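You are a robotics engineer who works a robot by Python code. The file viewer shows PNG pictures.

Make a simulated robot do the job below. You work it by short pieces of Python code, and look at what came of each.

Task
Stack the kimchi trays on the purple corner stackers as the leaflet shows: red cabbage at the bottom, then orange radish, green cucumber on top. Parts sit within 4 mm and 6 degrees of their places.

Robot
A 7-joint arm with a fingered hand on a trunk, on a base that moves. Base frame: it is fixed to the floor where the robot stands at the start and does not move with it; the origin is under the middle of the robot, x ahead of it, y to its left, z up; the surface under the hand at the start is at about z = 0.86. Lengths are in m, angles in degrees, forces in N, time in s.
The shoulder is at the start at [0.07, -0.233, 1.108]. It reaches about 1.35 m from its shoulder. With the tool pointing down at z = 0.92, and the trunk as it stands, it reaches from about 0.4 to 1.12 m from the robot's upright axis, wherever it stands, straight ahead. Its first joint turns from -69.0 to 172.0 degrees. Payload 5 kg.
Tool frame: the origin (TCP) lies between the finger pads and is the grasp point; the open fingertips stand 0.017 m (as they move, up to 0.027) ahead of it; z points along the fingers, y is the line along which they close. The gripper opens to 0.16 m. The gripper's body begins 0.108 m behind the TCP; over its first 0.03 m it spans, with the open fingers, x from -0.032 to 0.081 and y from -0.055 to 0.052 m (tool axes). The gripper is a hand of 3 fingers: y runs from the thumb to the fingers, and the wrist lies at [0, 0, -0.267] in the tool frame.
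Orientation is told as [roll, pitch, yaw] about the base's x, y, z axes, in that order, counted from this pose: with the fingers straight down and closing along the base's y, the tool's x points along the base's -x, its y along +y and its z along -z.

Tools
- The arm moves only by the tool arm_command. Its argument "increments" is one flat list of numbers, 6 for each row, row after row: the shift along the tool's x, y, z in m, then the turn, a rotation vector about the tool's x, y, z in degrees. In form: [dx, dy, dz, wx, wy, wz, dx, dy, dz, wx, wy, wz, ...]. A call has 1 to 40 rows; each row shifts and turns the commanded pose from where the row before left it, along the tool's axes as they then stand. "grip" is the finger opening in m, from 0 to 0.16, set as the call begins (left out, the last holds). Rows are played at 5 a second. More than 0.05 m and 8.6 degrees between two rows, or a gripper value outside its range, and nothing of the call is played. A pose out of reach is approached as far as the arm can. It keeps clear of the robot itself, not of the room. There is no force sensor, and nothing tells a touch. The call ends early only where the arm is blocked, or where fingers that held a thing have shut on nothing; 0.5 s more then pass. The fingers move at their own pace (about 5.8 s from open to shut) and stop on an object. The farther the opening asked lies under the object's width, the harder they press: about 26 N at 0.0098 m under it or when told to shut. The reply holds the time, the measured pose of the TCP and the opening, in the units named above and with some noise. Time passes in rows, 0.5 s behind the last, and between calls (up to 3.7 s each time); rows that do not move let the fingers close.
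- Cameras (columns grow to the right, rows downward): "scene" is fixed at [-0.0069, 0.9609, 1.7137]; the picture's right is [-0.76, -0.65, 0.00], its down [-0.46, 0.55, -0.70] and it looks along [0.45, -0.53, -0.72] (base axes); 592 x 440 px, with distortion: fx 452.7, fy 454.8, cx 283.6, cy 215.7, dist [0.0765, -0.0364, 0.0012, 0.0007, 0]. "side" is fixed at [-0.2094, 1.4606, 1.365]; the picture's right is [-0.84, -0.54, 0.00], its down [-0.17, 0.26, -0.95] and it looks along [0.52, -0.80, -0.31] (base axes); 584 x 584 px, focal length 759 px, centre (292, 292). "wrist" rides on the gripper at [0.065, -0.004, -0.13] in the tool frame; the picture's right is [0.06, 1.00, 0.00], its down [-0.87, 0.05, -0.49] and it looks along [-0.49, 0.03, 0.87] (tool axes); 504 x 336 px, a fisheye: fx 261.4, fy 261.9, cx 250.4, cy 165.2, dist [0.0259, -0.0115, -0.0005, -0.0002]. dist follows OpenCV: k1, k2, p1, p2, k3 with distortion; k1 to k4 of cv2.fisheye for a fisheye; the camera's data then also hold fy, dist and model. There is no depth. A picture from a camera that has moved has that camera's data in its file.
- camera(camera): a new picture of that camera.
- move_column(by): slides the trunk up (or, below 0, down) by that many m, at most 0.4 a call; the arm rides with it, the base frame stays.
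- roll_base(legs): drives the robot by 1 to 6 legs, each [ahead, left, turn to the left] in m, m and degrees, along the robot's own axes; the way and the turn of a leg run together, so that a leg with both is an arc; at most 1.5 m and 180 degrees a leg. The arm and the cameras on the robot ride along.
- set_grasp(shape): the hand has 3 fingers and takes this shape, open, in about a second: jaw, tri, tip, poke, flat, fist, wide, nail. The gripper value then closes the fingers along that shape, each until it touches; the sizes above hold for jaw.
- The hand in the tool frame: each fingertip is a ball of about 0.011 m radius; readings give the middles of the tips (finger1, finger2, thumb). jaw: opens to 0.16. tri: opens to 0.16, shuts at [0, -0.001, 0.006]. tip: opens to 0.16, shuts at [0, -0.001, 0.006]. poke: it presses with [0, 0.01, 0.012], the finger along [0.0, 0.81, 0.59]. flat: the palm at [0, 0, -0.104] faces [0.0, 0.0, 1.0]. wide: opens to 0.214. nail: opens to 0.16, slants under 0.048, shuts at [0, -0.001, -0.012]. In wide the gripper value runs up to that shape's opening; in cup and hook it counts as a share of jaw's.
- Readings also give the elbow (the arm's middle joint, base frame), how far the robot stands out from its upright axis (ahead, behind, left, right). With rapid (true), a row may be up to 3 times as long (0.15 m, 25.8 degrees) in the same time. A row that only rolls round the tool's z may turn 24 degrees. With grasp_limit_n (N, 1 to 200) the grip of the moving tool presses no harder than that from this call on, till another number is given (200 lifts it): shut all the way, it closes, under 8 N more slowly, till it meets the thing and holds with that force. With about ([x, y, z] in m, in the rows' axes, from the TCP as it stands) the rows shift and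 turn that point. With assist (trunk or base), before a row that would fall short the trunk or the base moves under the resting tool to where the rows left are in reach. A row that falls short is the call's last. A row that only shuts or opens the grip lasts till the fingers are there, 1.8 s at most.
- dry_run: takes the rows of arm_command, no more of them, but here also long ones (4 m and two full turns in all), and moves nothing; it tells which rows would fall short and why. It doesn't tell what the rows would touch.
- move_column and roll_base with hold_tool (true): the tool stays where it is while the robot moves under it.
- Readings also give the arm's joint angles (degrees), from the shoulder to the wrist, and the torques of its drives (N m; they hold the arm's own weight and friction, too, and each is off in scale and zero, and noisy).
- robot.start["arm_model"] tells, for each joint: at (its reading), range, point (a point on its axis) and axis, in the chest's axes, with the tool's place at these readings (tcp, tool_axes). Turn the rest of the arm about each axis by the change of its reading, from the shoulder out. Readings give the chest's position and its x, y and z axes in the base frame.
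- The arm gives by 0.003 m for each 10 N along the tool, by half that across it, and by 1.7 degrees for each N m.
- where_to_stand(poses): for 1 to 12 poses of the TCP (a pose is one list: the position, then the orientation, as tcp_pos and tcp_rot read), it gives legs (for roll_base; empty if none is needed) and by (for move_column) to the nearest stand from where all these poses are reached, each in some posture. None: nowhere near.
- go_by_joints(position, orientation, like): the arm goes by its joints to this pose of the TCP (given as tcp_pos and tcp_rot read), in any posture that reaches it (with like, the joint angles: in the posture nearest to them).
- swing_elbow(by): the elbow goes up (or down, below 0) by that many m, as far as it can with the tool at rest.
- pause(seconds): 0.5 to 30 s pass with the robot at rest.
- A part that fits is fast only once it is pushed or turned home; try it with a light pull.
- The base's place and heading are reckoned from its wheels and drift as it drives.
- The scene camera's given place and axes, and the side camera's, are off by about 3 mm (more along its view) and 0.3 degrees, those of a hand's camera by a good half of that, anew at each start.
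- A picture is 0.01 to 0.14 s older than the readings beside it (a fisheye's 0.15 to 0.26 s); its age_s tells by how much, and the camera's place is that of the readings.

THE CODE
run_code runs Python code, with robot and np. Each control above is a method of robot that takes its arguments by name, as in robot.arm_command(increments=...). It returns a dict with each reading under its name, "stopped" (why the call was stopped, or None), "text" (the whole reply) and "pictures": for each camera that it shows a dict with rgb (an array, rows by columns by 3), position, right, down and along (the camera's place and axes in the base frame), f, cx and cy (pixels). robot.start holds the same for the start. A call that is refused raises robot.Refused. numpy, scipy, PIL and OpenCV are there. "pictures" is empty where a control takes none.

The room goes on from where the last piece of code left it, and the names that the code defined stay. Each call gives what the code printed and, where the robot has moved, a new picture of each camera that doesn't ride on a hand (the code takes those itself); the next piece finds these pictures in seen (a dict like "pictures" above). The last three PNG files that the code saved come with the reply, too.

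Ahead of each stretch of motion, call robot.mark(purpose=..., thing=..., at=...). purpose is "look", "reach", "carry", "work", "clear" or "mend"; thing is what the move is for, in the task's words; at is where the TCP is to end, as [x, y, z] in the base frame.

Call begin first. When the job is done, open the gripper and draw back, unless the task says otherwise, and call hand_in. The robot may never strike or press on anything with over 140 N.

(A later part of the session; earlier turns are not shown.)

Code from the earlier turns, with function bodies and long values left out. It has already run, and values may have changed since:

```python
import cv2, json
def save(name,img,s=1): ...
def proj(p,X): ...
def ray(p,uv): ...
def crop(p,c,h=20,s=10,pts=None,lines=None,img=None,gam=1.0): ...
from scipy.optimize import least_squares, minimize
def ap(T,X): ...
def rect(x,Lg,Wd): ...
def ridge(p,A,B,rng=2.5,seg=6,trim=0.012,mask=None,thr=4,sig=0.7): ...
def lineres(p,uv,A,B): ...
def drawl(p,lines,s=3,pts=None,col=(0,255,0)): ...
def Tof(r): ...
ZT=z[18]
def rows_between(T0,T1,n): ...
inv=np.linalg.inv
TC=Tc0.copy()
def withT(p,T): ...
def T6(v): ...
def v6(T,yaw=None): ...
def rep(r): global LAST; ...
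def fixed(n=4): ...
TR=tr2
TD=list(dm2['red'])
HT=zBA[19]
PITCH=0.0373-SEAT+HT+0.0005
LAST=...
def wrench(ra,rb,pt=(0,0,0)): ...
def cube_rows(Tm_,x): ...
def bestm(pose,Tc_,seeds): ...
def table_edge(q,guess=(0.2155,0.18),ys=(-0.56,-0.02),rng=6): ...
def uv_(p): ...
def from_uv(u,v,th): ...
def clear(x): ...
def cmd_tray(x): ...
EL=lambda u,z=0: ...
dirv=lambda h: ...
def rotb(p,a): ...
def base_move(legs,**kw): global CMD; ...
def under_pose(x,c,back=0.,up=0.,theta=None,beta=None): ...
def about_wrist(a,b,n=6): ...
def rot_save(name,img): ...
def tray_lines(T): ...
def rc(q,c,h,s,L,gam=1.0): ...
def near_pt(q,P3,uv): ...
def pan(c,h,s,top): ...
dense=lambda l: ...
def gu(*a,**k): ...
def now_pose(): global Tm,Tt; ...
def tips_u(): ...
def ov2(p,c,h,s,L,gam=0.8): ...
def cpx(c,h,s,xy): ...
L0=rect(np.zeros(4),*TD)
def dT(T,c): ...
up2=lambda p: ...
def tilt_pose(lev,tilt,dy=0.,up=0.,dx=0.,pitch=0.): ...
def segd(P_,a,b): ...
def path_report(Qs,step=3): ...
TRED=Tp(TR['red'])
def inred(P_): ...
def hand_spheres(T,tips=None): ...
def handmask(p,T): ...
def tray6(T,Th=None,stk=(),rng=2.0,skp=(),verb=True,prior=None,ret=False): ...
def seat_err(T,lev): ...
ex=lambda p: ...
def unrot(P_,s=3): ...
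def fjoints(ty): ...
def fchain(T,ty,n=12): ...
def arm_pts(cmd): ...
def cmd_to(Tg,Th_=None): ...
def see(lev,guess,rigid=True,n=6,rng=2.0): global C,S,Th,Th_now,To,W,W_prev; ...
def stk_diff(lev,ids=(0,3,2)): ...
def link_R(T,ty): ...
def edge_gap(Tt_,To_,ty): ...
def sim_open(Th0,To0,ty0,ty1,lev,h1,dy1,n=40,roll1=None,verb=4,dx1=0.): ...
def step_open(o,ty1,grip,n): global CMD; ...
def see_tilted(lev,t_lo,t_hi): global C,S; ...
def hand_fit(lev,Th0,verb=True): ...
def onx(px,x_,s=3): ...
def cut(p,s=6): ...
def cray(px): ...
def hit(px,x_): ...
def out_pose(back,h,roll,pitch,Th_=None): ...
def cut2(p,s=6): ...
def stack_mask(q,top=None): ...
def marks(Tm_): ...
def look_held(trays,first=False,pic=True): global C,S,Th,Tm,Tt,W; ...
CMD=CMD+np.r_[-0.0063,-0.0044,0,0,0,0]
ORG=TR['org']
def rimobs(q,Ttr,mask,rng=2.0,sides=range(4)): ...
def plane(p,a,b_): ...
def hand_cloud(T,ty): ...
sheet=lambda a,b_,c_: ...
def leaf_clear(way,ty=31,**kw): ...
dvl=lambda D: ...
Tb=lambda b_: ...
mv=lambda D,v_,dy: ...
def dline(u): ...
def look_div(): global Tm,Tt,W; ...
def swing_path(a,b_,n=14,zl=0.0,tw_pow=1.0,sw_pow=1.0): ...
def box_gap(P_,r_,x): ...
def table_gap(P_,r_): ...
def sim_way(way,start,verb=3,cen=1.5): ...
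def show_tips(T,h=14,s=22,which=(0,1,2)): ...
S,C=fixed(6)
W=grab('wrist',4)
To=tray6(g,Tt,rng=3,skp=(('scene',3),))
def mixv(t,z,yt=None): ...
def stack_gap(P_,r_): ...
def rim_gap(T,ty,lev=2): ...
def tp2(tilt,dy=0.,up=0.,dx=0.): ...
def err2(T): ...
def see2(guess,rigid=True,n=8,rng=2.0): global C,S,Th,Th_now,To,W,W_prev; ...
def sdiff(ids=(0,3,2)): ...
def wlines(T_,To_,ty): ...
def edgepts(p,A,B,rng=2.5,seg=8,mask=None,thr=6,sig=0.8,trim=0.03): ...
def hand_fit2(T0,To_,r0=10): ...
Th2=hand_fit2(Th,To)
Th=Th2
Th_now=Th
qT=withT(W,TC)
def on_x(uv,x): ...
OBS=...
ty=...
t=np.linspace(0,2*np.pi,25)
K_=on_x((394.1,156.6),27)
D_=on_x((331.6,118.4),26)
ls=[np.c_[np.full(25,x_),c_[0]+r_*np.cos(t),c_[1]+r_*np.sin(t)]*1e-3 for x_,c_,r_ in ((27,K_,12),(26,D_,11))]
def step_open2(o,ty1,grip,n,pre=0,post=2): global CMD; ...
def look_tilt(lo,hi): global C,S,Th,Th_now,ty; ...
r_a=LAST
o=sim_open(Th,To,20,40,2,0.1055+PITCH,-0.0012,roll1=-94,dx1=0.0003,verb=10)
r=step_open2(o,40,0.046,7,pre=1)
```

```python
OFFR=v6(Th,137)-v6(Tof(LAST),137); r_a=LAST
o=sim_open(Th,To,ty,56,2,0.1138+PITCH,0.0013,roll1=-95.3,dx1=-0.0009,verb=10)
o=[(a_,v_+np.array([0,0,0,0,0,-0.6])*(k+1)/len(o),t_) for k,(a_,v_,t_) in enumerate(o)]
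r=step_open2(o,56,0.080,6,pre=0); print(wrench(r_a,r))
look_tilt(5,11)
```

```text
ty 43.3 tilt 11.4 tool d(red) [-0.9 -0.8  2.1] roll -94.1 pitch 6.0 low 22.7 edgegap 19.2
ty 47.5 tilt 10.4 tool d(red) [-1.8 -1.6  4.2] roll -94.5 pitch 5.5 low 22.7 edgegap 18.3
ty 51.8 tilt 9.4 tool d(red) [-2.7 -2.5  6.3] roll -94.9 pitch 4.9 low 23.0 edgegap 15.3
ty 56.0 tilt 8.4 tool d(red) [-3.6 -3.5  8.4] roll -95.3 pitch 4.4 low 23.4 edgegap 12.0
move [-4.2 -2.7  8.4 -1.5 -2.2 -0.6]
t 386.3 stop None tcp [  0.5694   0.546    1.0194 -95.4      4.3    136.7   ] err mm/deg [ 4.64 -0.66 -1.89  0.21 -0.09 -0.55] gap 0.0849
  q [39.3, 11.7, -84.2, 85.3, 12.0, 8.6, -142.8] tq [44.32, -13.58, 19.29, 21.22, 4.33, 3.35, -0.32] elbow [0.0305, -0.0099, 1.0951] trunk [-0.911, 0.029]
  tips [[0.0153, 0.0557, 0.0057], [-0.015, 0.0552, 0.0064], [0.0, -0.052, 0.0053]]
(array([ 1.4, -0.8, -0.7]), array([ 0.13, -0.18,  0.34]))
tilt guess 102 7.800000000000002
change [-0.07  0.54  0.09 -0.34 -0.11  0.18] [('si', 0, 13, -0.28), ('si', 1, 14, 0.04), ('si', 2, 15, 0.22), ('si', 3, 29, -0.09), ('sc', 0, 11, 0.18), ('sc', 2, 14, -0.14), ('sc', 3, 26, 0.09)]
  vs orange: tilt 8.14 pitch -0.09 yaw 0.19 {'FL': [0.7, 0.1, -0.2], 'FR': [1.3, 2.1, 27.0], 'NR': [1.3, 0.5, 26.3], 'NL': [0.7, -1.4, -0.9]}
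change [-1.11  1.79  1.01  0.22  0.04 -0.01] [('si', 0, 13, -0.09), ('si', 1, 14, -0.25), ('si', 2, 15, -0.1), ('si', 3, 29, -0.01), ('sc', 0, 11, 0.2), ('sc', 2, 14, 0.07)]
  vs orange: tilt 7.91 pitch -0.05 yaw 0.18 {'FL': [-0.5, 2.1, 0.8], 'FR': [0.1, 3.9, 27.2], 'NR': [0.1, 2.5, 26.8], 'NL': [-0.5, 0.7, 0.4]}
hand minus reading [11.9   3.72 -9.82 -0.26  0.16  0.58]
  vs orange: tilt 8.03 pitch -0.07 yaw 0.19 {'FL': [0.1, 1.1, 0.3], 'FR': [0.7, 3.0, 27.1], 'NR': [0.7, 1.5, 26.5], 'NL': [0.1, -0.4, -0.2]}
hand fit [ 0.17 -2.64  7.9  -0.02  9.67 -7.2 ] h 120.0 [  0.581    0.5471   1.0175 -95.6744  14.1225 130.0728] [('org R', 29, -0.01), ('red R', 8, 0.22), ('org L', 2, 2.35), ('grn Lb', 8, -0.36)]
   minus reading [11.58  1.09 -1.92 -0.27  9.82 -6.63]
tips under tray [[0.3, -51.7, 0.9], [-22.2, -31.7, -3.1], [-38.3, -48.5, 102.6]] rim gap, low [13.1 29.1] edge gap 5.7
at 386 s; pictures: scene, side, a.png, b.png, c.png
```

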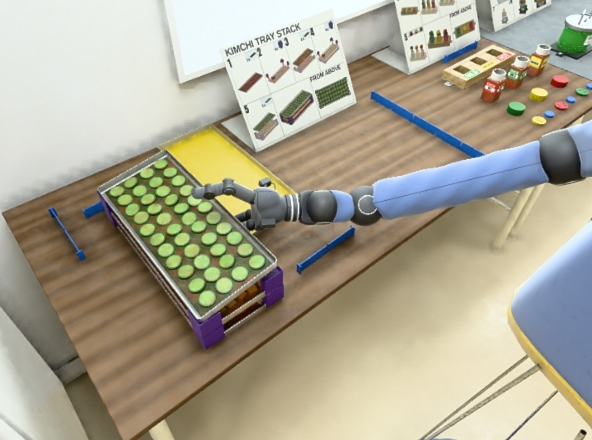

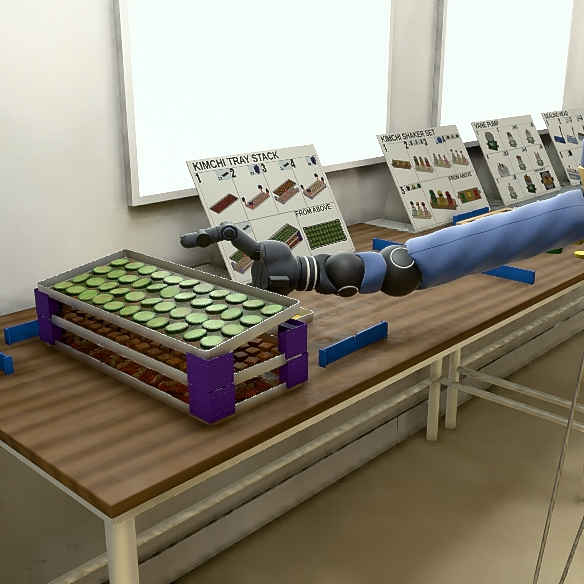

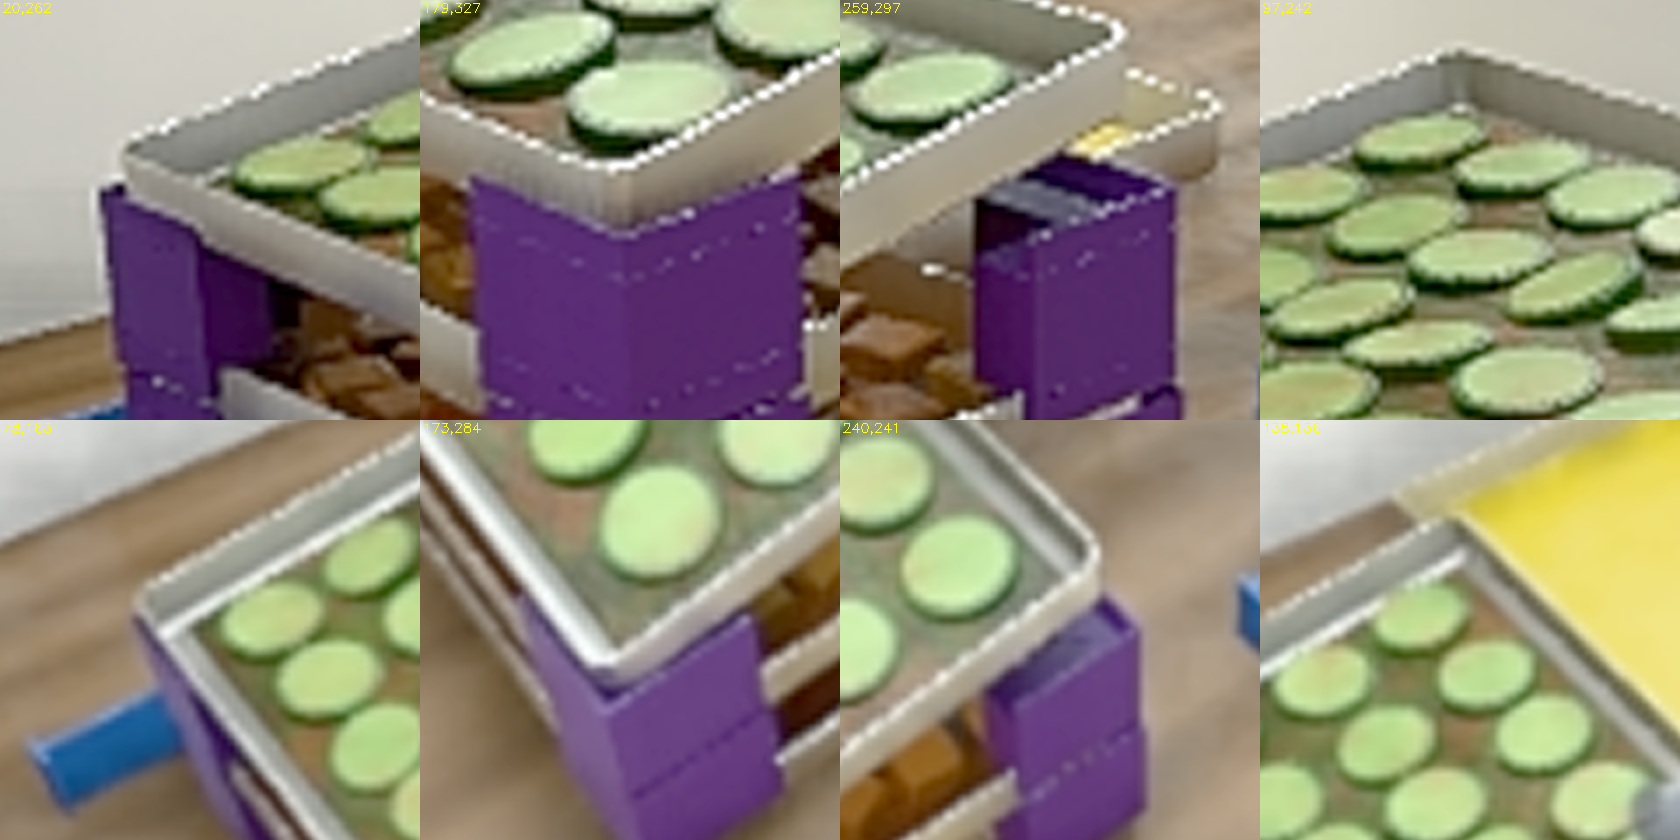

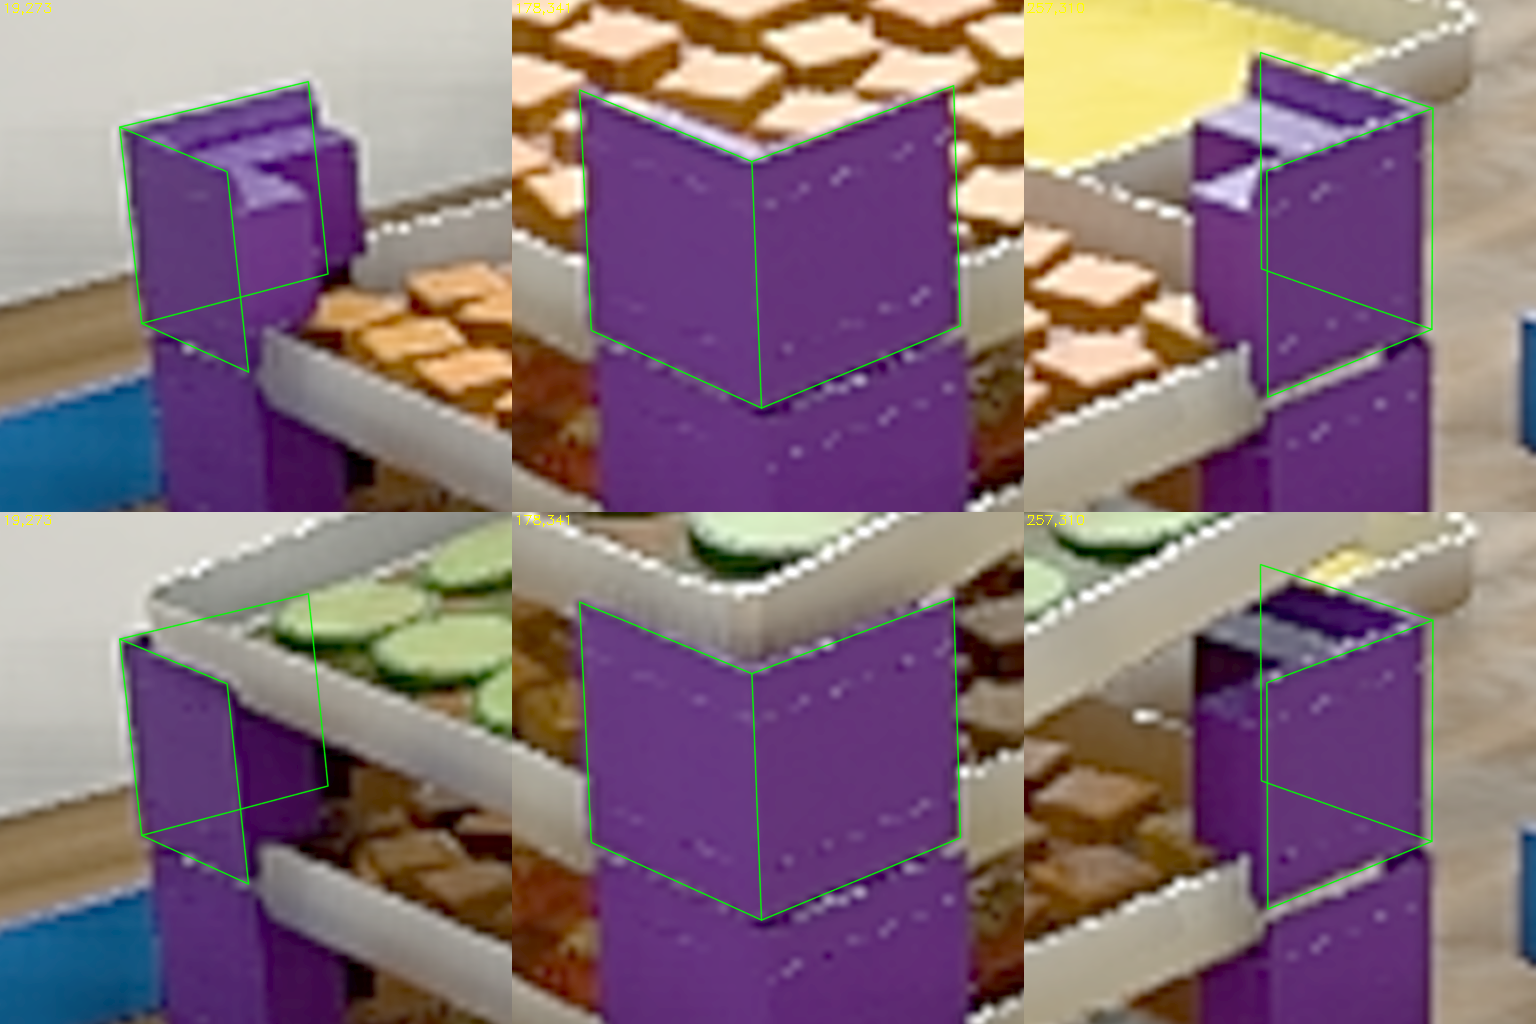

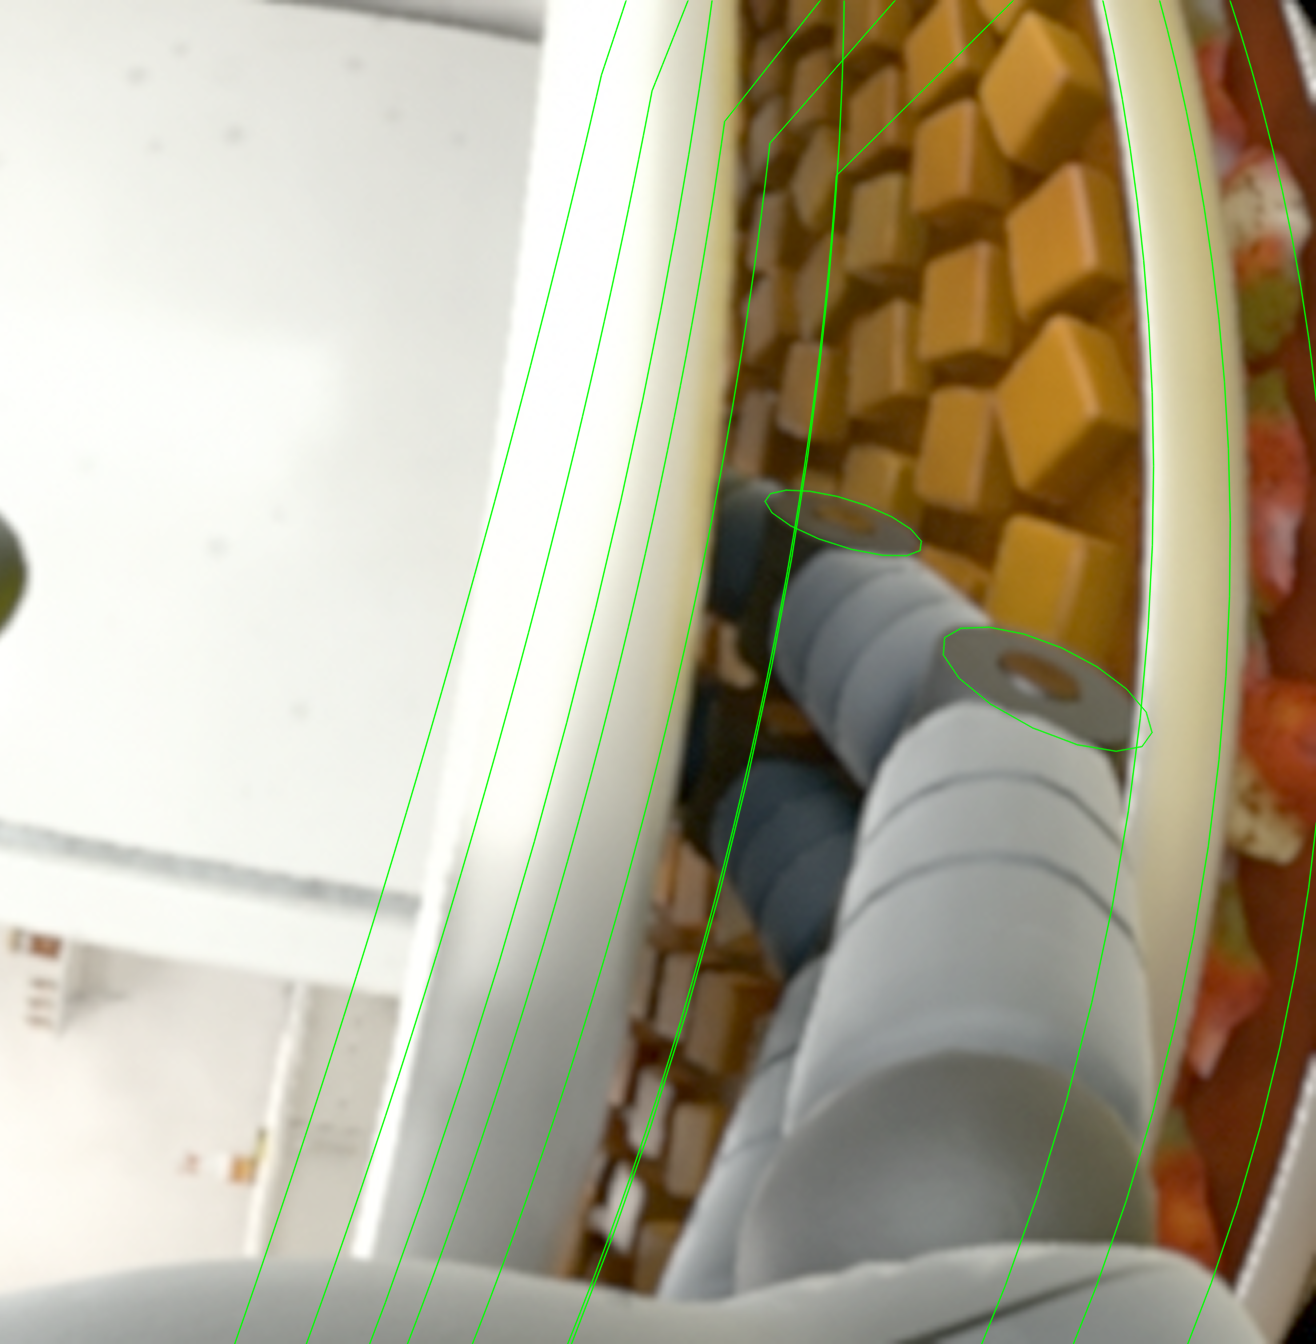

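```python
def hand_fit2(T0,To_,r0=6):
    ty=np.mean([t[1] for t in LAST['fingertips'][:2]])*1e3; lo_=rect(ORG,*TD); lr=rect(TR['red'],*TD); v0=v6(T0,137); c=np.zeros(6)
    mk=np.ones(W['rgb'].shape[:2],np.uint8); q=withT(W,T0@TC); P_,r_=fchain(T0,ty)
    for c_,rr in zip(P_,r_): uv=proj(q,[c_])[0]; cv2.circle(mk,(int(uv[0]),int(uv[1])),int(262*(rr+5)*1e-3/np.linalg.norm(c_-q['position'])),0,-1)
    mk[305:]=0; mk=mk>0
    for k in range(3):
        q=withT(W,T6(v0+c)@TC); g=r0 if k==0 else 2
        ob=[('org R',lo_[1],lo_[2],ridge(q,lo_[1],lo_[2],rng=g,mask=mk,sig=1.2,thr=2),.7),('red R',lr[1],lr[2],ridge(q,lr[1],lr[2],rng=g,mask=mk,sig=1.0,thr=6),.7)]
        f=lambda c:np.r_[np.concatenate([lineres(withT(W,T6(v0+c)@TC),u,A,B)/w for n,A,B,u,w in ob]),c/[1e-3,1e-3,0.6e-3,.15,.15,.15]]
        c=least_squares(f,c,x_scale=[1e-3]*3+[.3]*3).x
    T_=T6(v0+c); q=withT(W,T_@TC)
    print('hand fit',np.round(np.r_[TRED[:3,:3].T@c[:3]*1e3,c[3:]],2),'h',round((T_[2,3]-ZT-PITCH)*1e3,1),np.round(v0+c,4),[(n,len(u),round(float(np.median(lineres(q,u,A,B))),2)) for n,A,B,u,w in ob if len(u)])
    return T_
Th=hand_fit2(T6(v6(Tof(LAST),137)+OFFR),To); Th_now=Th
print('tips under tray',np.round((ap(inv(To)@Th,np.array(LAST['fingertips']))+[0,0,HT])*1e3,1).tolist(),'rim gap, low',np.round(rim_gap(Th,ty),1),'edge gap %.1f'%edge_gap(Th,To,ty))
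for ty1,h1,ro in ((80,0.121,-99),(85,0.1225,-100),(90,0.126,-103)):
    print(ty1,h1,ro); o=sim_open(Th,To,ty,ty1,2,h1+PITCH,0.0013,roll1=ro,dx1=0.0,verb=5)
    T_=T6(o[-1][1]); P_,r_=hand_cloud(T_,ty1); print(stack_gap(P_,r_),table_gap(P_,r_),np.round(inred(ap(T_,[np.r_[x_,j]*1e-3 for x_ in (15,-15) for j in fjoints(ty1)]))-[0,0,PITCH*1e3],1).tolist())
```

```text
hand fit [ 0.08 -3.69  5.17  1.31  0.78 -0.61] h 117.3 [  0.5807   0.5461   1.0147 -94.3531   5.238  136.6616] [('org R', 29, -0.76), ('red R', 3, 8.26)]
tips under tray [[-6.3, -45.3, -5.0], [-31.4, -28.2, -4.8], [-31.9, -53.7, 100.4]] rim gap, low [11.2 27.8] edge gap 8.9
80 0.121 -99
ty 58.5 tilt 6.9 tool d(red) [-0.2 -1.4  0.5] roll -94.9 pitch 4.5 low 26.9 edgegap 6.6
ty 61.6 tilt 5.8 tool d(red) [-0.4 -2.8  0.9] roll -95.5 pitch 3.8 low 26.1 edgegap 4.3
ty 64.7 tilt 4.7 tool d(red) [-0.6 -4.3  1.4] roll -96.1 pitch 3.1 low 25.4 edgegap 2.1
ty 67.7 tilt 3.7 tool d(red) [-0.8 -5.8  1.9] roll -96.7 pitch 2.4 low 24.9 edgegap -0.1
ty 70.8 tilt 2.6 tool d(red) [-0.9 -7.4  2.3] roll -97.3 pitch 1.7 low 24.4 edgegap -2.3
ty 73.9 tilt 1.5 tool d(red) [-1.  -9.1  2.8] roll -97.8 pitch 1.1 low 24.0 edgegap -4.6
ty 76.9 tilt 0.5 tool d(red) [ -1.2 -10.7   3.2] roll -98.4 pitch 0.4 low 23.8 edgegap -6.7
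ty 80.0 tilt -0.5 tool d(red) [ -1.3 -12.5   3.7] roll -99.0 pitch -0.3 low 23.5 edgegap -8.9
(55, 4) 72.30986448323009 [[-74.0, -149.4, 68.8], [-43.3, -101.2, 35.5], [-20.1, -65.0, 35.4], [-7.4, -45.3, 42.9], [-99.3, -133.3, 69.0], [-68.5, -85.0, 35.7], [-45.4, -48.9, 35.6], [-32.7, -29.1, 43.0]]
85 0.1225 -100
ty 59.1 tilt 6.7 tool d(red) [-0.3 -1.6  0.7] roll -95.1 pitch 4.4 low 26.8 edgegap 6.2
ty 62.8 tilt 5.5 tool d(red) [-0.6 -3.4  1.3] roll -95.8 pitch 3.6 low 26.0 edgegap 3.5
ty 66.5 tilt 4.2 tool d(red) [-0.8 -5.1  2. ] roll -96.5 pitch 2.8 low 25.3 edgegap 0.9
ty 70.2 tilt 3.0 tool d(red) [-1.  -7.   2.6] roll -97.2 pitch 2.0 low 24.8 edgegap -1.7
ty 73.9 tilt 1.7 tool d(red) [-1.3 -8.9  3.3] roll -97.9 pitch 1.3 low 24.4 edgegap -4.3
ty 77.6 tilt 0.5 tool d(red) [ -1.5 -10.9   3.9] roll -98.6 pitch 0.5 low 24.2 edgegap -6.9
ty 81.3 tilt -0.7 tool d(red) [ -1.7 -13.    4.6] roll -99.3 pitch -0.2 low 24.0 edgegap -9.6
ty 85.0 tilt -1.8 tool d(red) [ -1.9 -15.2   5.2] roll -100.0 pitch -1.0 low 23.3 edgegap -11.8
(55, 4) 72.07742825247455 [[-74.7, -151.0, 68.3], [-43.9, -102.0, 35.8], [-20.8, -65.9, 34.3], [-7.7, -45.6, 39.6], [-99.9, -134.8, 68.8], [-69.2, -85.8, 36.3], [-46.1, -49.7, 34.8], [-33.0, -29.4, 40.1]]
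90 0.126 -103
ty 59.8 tilt 6.7 tool d(red) [-0.5 -2.   1.1] roll -95.4 pitch 4.4 low 26.7 edgegap 6.2
ty 64.1 tilt 5.4 tool d(red) [-1.1 -4.2  2.2] roll -96.5 pitch 3.6 low 25.9 edgegap 3.6
ty 68.4 tilt 4.1 tool d(red) [-1.7 -6.5  3.3] roll -97.6 pitch 2.8 low 25.3 edgegap 1.0
ty 72.7 tilt 2.8 tool d(red) [-2.3 -8.9  4.4] roll -98.7 pitch 2.0 low 24.9 edgegap -1.6
ty 77.0 tilt 1.6 tool d(red) [ -2.9 -11.5   5.4] roll -99.8 pitch 1.2 low 24.7 edgegap -4.2
ty 81.4 tilt 0.4 tool d(red) [ -3.5 -14.2   6.5] roll -100.8 pitch 0.4 low 24.7 edgegap -6.9
ty 85.7 tilt -0.8 tool d(red) [ -4.2 -17.1   7.6] roll -101.9 pitch -0.3 low 24.8 edgegap -9.5
ty 90.0 tilt -1.9 tool d(red) [ -4.9 -20.    8.7] roll -103.0 pitch -1.0 low 24.5 edgegap -12.3
(54, 5) 72.73279740422382 [[-76.2, -153.3, 66.4], [-44.4, -102.8, 37.0], [-21.3, -66.7, 35.5], [-7.9, -45.8, 39.4], [-101.4, -137.1, 67.0], [-69.7, -86.6, 37.5], [-46.6, -50.5, 36.1], [-33.1, -29.6, 39.9]]
at 386 s; pictures: none, as the robot has not moved
```

```python
def hand_fit2(T0,To_,r0=6):
    ty=np.mean([t[1] for t in LAST['fingertips'][:2]])*1e3; lo_=rect(ORG,*TD); v0=v6(T0,137); c=np.zeros(6)
    mk=np.ones(W['rgb'].shape[:2],np.uint8); q=withT(W,T0@TC); P_,r_=fchain(T0,ty)
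    for c_,rr in zip(P_,r_): uv=proj(q,[c_])[0]; cv2.circle(mk,(int(uv[0]),int(uv[1])),int(262*(rr+5)*1e-3/np.linalg.norm(c_-q['position'])),0,-1)
    mk[305:]=0; mk=mk>0
    for k in range(3):
        q=withT(W,T6(v0+c)@TC); u=ridge(q,lo_[1],lo_[2],rng=r0 if k==0 else 2,mask=mk,sig=1.2,thr=2)
        f=lambda c:np.r_[lineres(withT(W,T6(v0+c)@TC),u,lo_[1],lo_[2])/1.5,c/[1e-3,1e-3,0.5e-3,.15,.15,.15]]
        c=least_squares(f,c,x_scale=[1e-3]*3+[.3]*3).x
    T_=T6(v0+c); q=withT(W,T_@TC)
    print('hand fit',np.round(np.r_[TRED[:3,:3].T@c[:3]*1e3,c[3:]],2),'h',round((T_[2,3]-ZT-PITCH)*1e3,1),np.round(v0+c,4),len(u),np.round(np.std(lineres(q,u,lo_[1],lo_[2])),2) if len(u) else '')
    return T_
Th=hand_fit2(T6(v6(Tof(LAST),137)+OFFR),To); Th_now=Th
print('tips under tray',np.round((ap(inv(To)@Th,np.array(LAST['fingertips']))+[0,0,HT])*1e3,1).tolist(),'rim gap, low',np.round(rim_gap(Th,ty),1),'edge gap %.1f'%edge_gap(Th,To,ty))
def rest(T,ty,dy=0.0005):
    """tilt at which the green tray rests on the fingers, and on which part"""
    P_,r_=fchain(T,ty,30); r_=r_-np.tile(np.r_[np.zeros(60),np.linspace(0,1.5,30)],2)
    for t in np.arange(12,-3,-0.05):
        X=(ap(inv(tp2(t,dy=dy)),P_)+[0,0,HT])*1e3; d=np.hypot(np.maximum(-TD[1]*500-0.5-X[:,1],0),np.maximum(-X[:,2],0))-r_
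        if d.min()<0: i=d.argmin(); return round(t,1),'f%d %s'%(i//90+1,('prox','mid','dist')[i%90//30]),round(i%30/29,1)
    return None
for ty1,h1,ro in ((72,0.1165,-98),(80,0.1195,-100),(88,0.123,-102)):
    print(ty1,h1,ro); o=sim_open(Th,To,ty,ty1,2,h1+PITCH,0.0013,roll1=ro,dx1=0.0,verb=0)
    for a_,v_,t_ in o[4::5]: print('   ty %.0f tilt %.1f'%(a_,t_),rest(T6(v_),a_),np.round(rim_gap(T6(v_),a_),1),np.round(TRED[:3,:3].T@(v_[:3]-Th[:3,3])*1e3,1),np.round(v_[3:],1))
```

```text
hand fit [ 0.    0.29  0.07  0.   -0.01 -0.01] h 112.2 [  0.5814   0.55     1.0097 -95.6552   4.443  137.2641] 29 0.12
tips under tray [[-6.4, -38.9, -9.3], [-31.6, -22.2, -8.7], [-32.0, -50.5, 95.8]] rim gap, low [ 4.9 21.6] edge gap 11.6
72 0.1165 -98
   ty 58 tilt 7.3 (np.float64(7.3), 'f1 dist', np.float64(1.0)) [ 4.3 21.3] [-0.2 -0.9  0.5] [-95.9   4.1 137.3]
   ty 60 tilt 6.7 (np.float64(6.6), 'f1 dist', np.float64(1.0)) [ 3.7 21.1] [-0.5 -1.8  1.1] [-96.2   3.7 137.3]
   ty 62 tilt 6.0 (np.float64(5.9), 'f1 dist', np.float64(1.0)) [ 3.3 20.9] [-0.7 -2.8  1.6] [-96.5   3.3 137.3]
   ty 64 tilt 5.3 (np.float64(5.3), 'f1 dist', np.float64(1.0)) [ 2.8 20.7] [-1.  -3.8  2.2] [-96.8   2.9 137.3]
   ty 66 tilt 4.6 (np.float64(4.6), 'f1 dist', np.float64(1.0)) [ 2.5 20.6] [-1.2 -4.8  2.7] [-97.1   2.5 137.3]
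   ty 68 tilt 4.0 (np.float64(3.9), 'f1 dist', np.float64(1.0)) [ 2.2 20.5] [-1.4 -5.8  3.2] [-97.4   2.2 137.3]
   ty 70 tilt 3.3 (np.float64(3.3), 'f1 dist', np.float64(1.0)) [ 1.9 20.5] [-1.7 -6.8  3.8] [-97.7   1.8 137.3]
   ty 72 tilt 2.7 (np.float64(2.8), 'f2 prox', np.float64(0.5)) [ 1.8 20.5] [-1.9 -7.9  4.3] [-98.    1.4 137.3]
80 0.1195 -100
   ty 59 tilt 7.1 (np.float64(7.0), 'f1 dist', np.float64(1.0)) [ 4.1 21.2] [-0.4 -1.4  0.9] [-96.2   3.9 137.3]
   ty 62 tilt 6.1 (np.float64(6.1), 'f1 dist', np.float64(1.0)) [ 3.4 20.9] [-0.9 -2.8  1.8] [-96.7   3.4 137.3]
   ty 65 tilt 5.2 (np.float64(5.2), 'f1 dist', np.float64(1.0)) [ 2.8 20.7] [-1.3 -4.3  2.7] [-97.3   2.9 137.3]
   ty 68 tilt 4.3 (np.float64(4.3), 'f1 dist', np.float64(1.0)) [ 2.3 20.6] [-1.8 -5.9  3.7] [-97.8   2.4 137.3]
   ty 71 tilt 3.4 (np.float64(3.3), 'f1 dist', np.float64(1.0)) [ 2.  20.6] [-2.2 -7.5  4.6] [-98.4   1.9 137.3]
   ty 74 tilt 2.5 (np.float64(2.7), 'f2 prox', np.float64(0.6)) [ 1.9 20.7] [-2.7 -9.2  5.5] [-98.9   1.4 137.3]
   ty 77 tilt 1.6 (np.float64(2.5), 'f2 prox', np.float64(0.6)) [ 1.9 20.9] [ -3.1 -11.    6.4] [-99.5   0.9 137.3]
   ty 80 tilt 0.8 (np.float64(2.4), 'f2 prox', np.float64(0.6)) [ 2.  21.2] [ -3.6 -12.8   7.3] [-100.     0.4  137.3]
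88 0.123 -102
   ty 60 tilt 6.8 (np.float64(6.8), 'f1 dist', np.float64(1.0)) [ 3.9 21.2] [-0.6 -1.9  1.4] [-96.4   3.8 137.3]
   ty 64 tilt 5.7 (np.float64(5.6), 'f1 dist', np.float64(1.0)) [ 3.2 20.9] [-1.3 -3.8  2.7] [-97.2   3.1 137.3]
   ty 68 tilt 4.5 (np.float64(4.5), 'f1 dist', np.float64(1.0)) [ 2.6 20.8] [-2.  -5.9  4.1] [-98.    2.5 137.3]
   ty 72 tilt 3.4 (np.float64(3.4), 'f1 dist', np.float64(1.0)) [ 2.4 20.9] [-2.7 -8.1  5.4] [-98.8   1.9 137.3]
   ty 76 tilt 2.3 (np.float64(2.6), 'f2 prox', np.float64(0.6)) [ 2.3 21.1] [ -3.4 -10.4   6.8] [-99.6   1.3 137.3]
   ty 80 tilt 1.2 (np.float64(2.5), 'f2 prox', np.float64(0.6)) [ 2.5 21.6] [ -4.1 -12.9   8.1] [-100.4    0.7  137.3]
   ty 84 tilt 0.2 (np.float64(2.3), 'f2 prox', np.float64(0.6)) [ 2.9 22.2] [ -4.9 -15.4   9.5] [-101.2    0.1  137.3]
   ty 88 tilt -0.8 (np.float64(2.3), 'f2 prox', np.float64(0.6)) [ 3.3 22.5] [ -5.7 -18.1  10.8] [-102.    -0.4  137.3]
at 386 s; pictures: none, as the robot has not moved
```

```python
def look_tilt(lo,hi):
    global S,C,Th,Th_now,ty
    S,C=fixed(2); best=[]
    for t in np.arange(lo,hi,0.3):
        l=ap(tp2(t),L0); best.append((sum(len(ridge(p,l[i],l[i+1],rng=1.2,thr=12)) for p in (S,C) for i in (0,1,2)),t))
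    m_=max(best)[0]; t=np.mean([x[1] for x in best if x[0]>=m_-1]); print('tilt guess',m_,t)
    see2(tp2(t),rigid=False); sdiff(); Th=hand_fit2(Th,To,r0=6); Th_now=Th
    ty=np.mean([t[1] for t in LAST['fingertips'][:2]])*1e3
    print('tips under tray',np.round((ap(inv(To)@Th,np.array(LAST['fingertips']))+[0,0,HT])*1e3,1).tolist(),'rim gap, low',np.round(rim_gap(Th,ty),1),'edge gap %.1f'%edge_gap(Th,To,ty),rest(Th,ty))
    q,ls=wlines(Th,To,ty); J_=fjoints(LAST['fingertips'][0][1]*1e3); tt=np.linspace(0,2*np.pi,17)
    ls=[l[1:3] for l in ls[:5]]+[ap(Th,np.c_[np.full(17,x_),c_[0]+r_*np.cos(tt),c_[1]+r_*np.sin(tt)]*1e-3) for x_,c_,r_ in ((27.5,J_[1],12),(26.5,J_[2],11))]
    q=dict(q); q['rgb']=(255*(q['rgb']/255.)**0.8).astype(np.uint8)
    save('c.png',drawl(q,ls,4)[:,900:])
r_a=LAST
o=sim_open(Th,To,ty,82,2,0.1215+PITCH,0.0019,roll1=-100.3,dx1=0.0,verb=0)
for a_,v_,t_ in o[4::5]: print('   ty %.0f tilt %.1f'%(a_,t_),rest(T6(v_),a_),np.round(rim_gap(T6(v_),a_),1))
P_,qq=arm_pts(cmd_to(T6(o[-1][1]))); print(np.round(P_[3:]),qq)
r=step_open2(o,82,0.134,10,pre=0); print(wrench(r_a,r))
look_tilt(0,6)
```

```text
ty 59 tilt 7.1 (np.float64(7.1), 'f1 dist', np.float64(1.0)) [ 4.2 21.4]
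   ty 62 tilt 6.1 (np.float64(6.1), 'f1 dist', np.float64(1.0)) [ 3.7 21.2]
   ty 65 tilt 5.2 (np.float64(5.2), 'f1 dist', np.float64(1.0)) [ 3.3 21.2]
   ty 69 tilt 4.3 (np.float64(4.3), 'f1 dist', np.float64(1.0)) [ 3.  21.2]
   ty 72 tilt 3.4 (np.float64(3.4), 'f1 dist', np.float64(1.0)) [ 2.9 21.4]
   ty 75 tilt 2.5 (np.float64(3.0), 'f2 prox', np.float64(0.6)) [ 3.  21.8]
   ty 79 tilt 1.7 (np.float64(2.9), 'f2 prox', np.float64(0.6)) [ 3.3 22.2]
   ty 82 tilt 0.8 (np.float64(2.8), 'f2 prox', np.float64(0.6)) [ 3.6 22.8]
[[-466. -706.  217.]
 [-247. -351.  132.]
 [-187. -279.  134.]
 [-159. -233.  144.]] [  36.8699   13.7607  -82.6239   88.4059   14.0262   11.5731 -140.5135]
move [ -6.6 -12.    9.3  -4.6  -4.   -0. ]
t 388.9 stop None tcp [   0.5618    0.5341    1.0299 -100.4       0.5     136.9   ] err mm/deg [ 3.62 -0.52 -0.7  -0.14  0.12 -0.35] gap 0.1385
  q [37.1, 12.1, -82.5, 84.6, 13.9, 14.0, -140.1] tq [41.89, -13.05, 16.31, 20.04, 2.72, 2.4, -0.17] elbow [0.0142, -0.0079, 1.0795] trunk [-0.911, 0.029]
  tips [[0.015, 0.079, 0.0055], [-0.0156, 0.0819, 0.0059], [-0.0004, -0.0791, 0.005]]
(array([ 1.1, -1.6,  2.2]), array([ 0.62, -0.8 ,  0.07]))
tilt guess 105 2.4
change [ 1.16  2.06  0.5  -0.51 -0.1  -0.12] [('si', 0, 13, -0.3), ('si', 1, 28, -0.0), ('si', 2, 15, 0.2), ('si', 3, 28, -0.08), ('sc', 0, 11, 0.18), ('sc', 2, 14, -0.06), ('sc', 3, 26, 0.08)]
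  vs orange: tilt 2.91 pitch -0.11 yaw -0.12 {'FL': [1.4, 1.4, 0.0], 'FR': [1.0, 1.6, 9.7], 'NR': [1.0, 2.6, 8.9], 'NL': [1.4, 2.3, -0.9]}
change [-1.    1.61  0.86  0.08  0.04 -0.01] [('si', 0, 13, -0.08), ('si', 1, 28, -0.1), ('si', 2, 15, -0.01), ('si', 3, 28, -0.01), ('sc', 0, 11, 0.19), ('sc', 2, 14, 0.09)]
  vs orange: tilt 2.83 pitch -0.07 yaw -0.13 {'FL': [0.4, 3.0, 0.8], 'FR': [-0.0, 3.3, 10.2], 'NR': [-0.0, 4.3, 9.6], 'NL': [0.4, 4.1, 0.2]}
hand minus reading [11.9   3.72 -9.82 -0.26  0.16  0.58]
  vs orange: tilt 2.87 pitch -0.09 yaw -0.12 {'FL': [0.9, 2.2, 0.4], 'FR': [0.5, 2.5, 10.0], 'NR': [0.5, 3.4, 9.3], 'NL': [0.9, 3.2, -0.3]}
hand fit [-0.   -0.4  -0.12  0.02 -0.02 -0.02] h 122.5 [   0.5736    0.5374    1.02   -100.6393    0.6377  137.4556] 28 0.12
tips under tray [[-10.1, -45.3, -10.0], [-35.7, -28.3, -12.3], [-40.0, -69.3, 144.1]] rim gap, low [ 4.5 23.6] edge gap 0.8 (np.float64(2.9), 'f2 prox', np.float64(0.6))
at 389 s; pictures: scene, side, a.png, b.png, c.png
```

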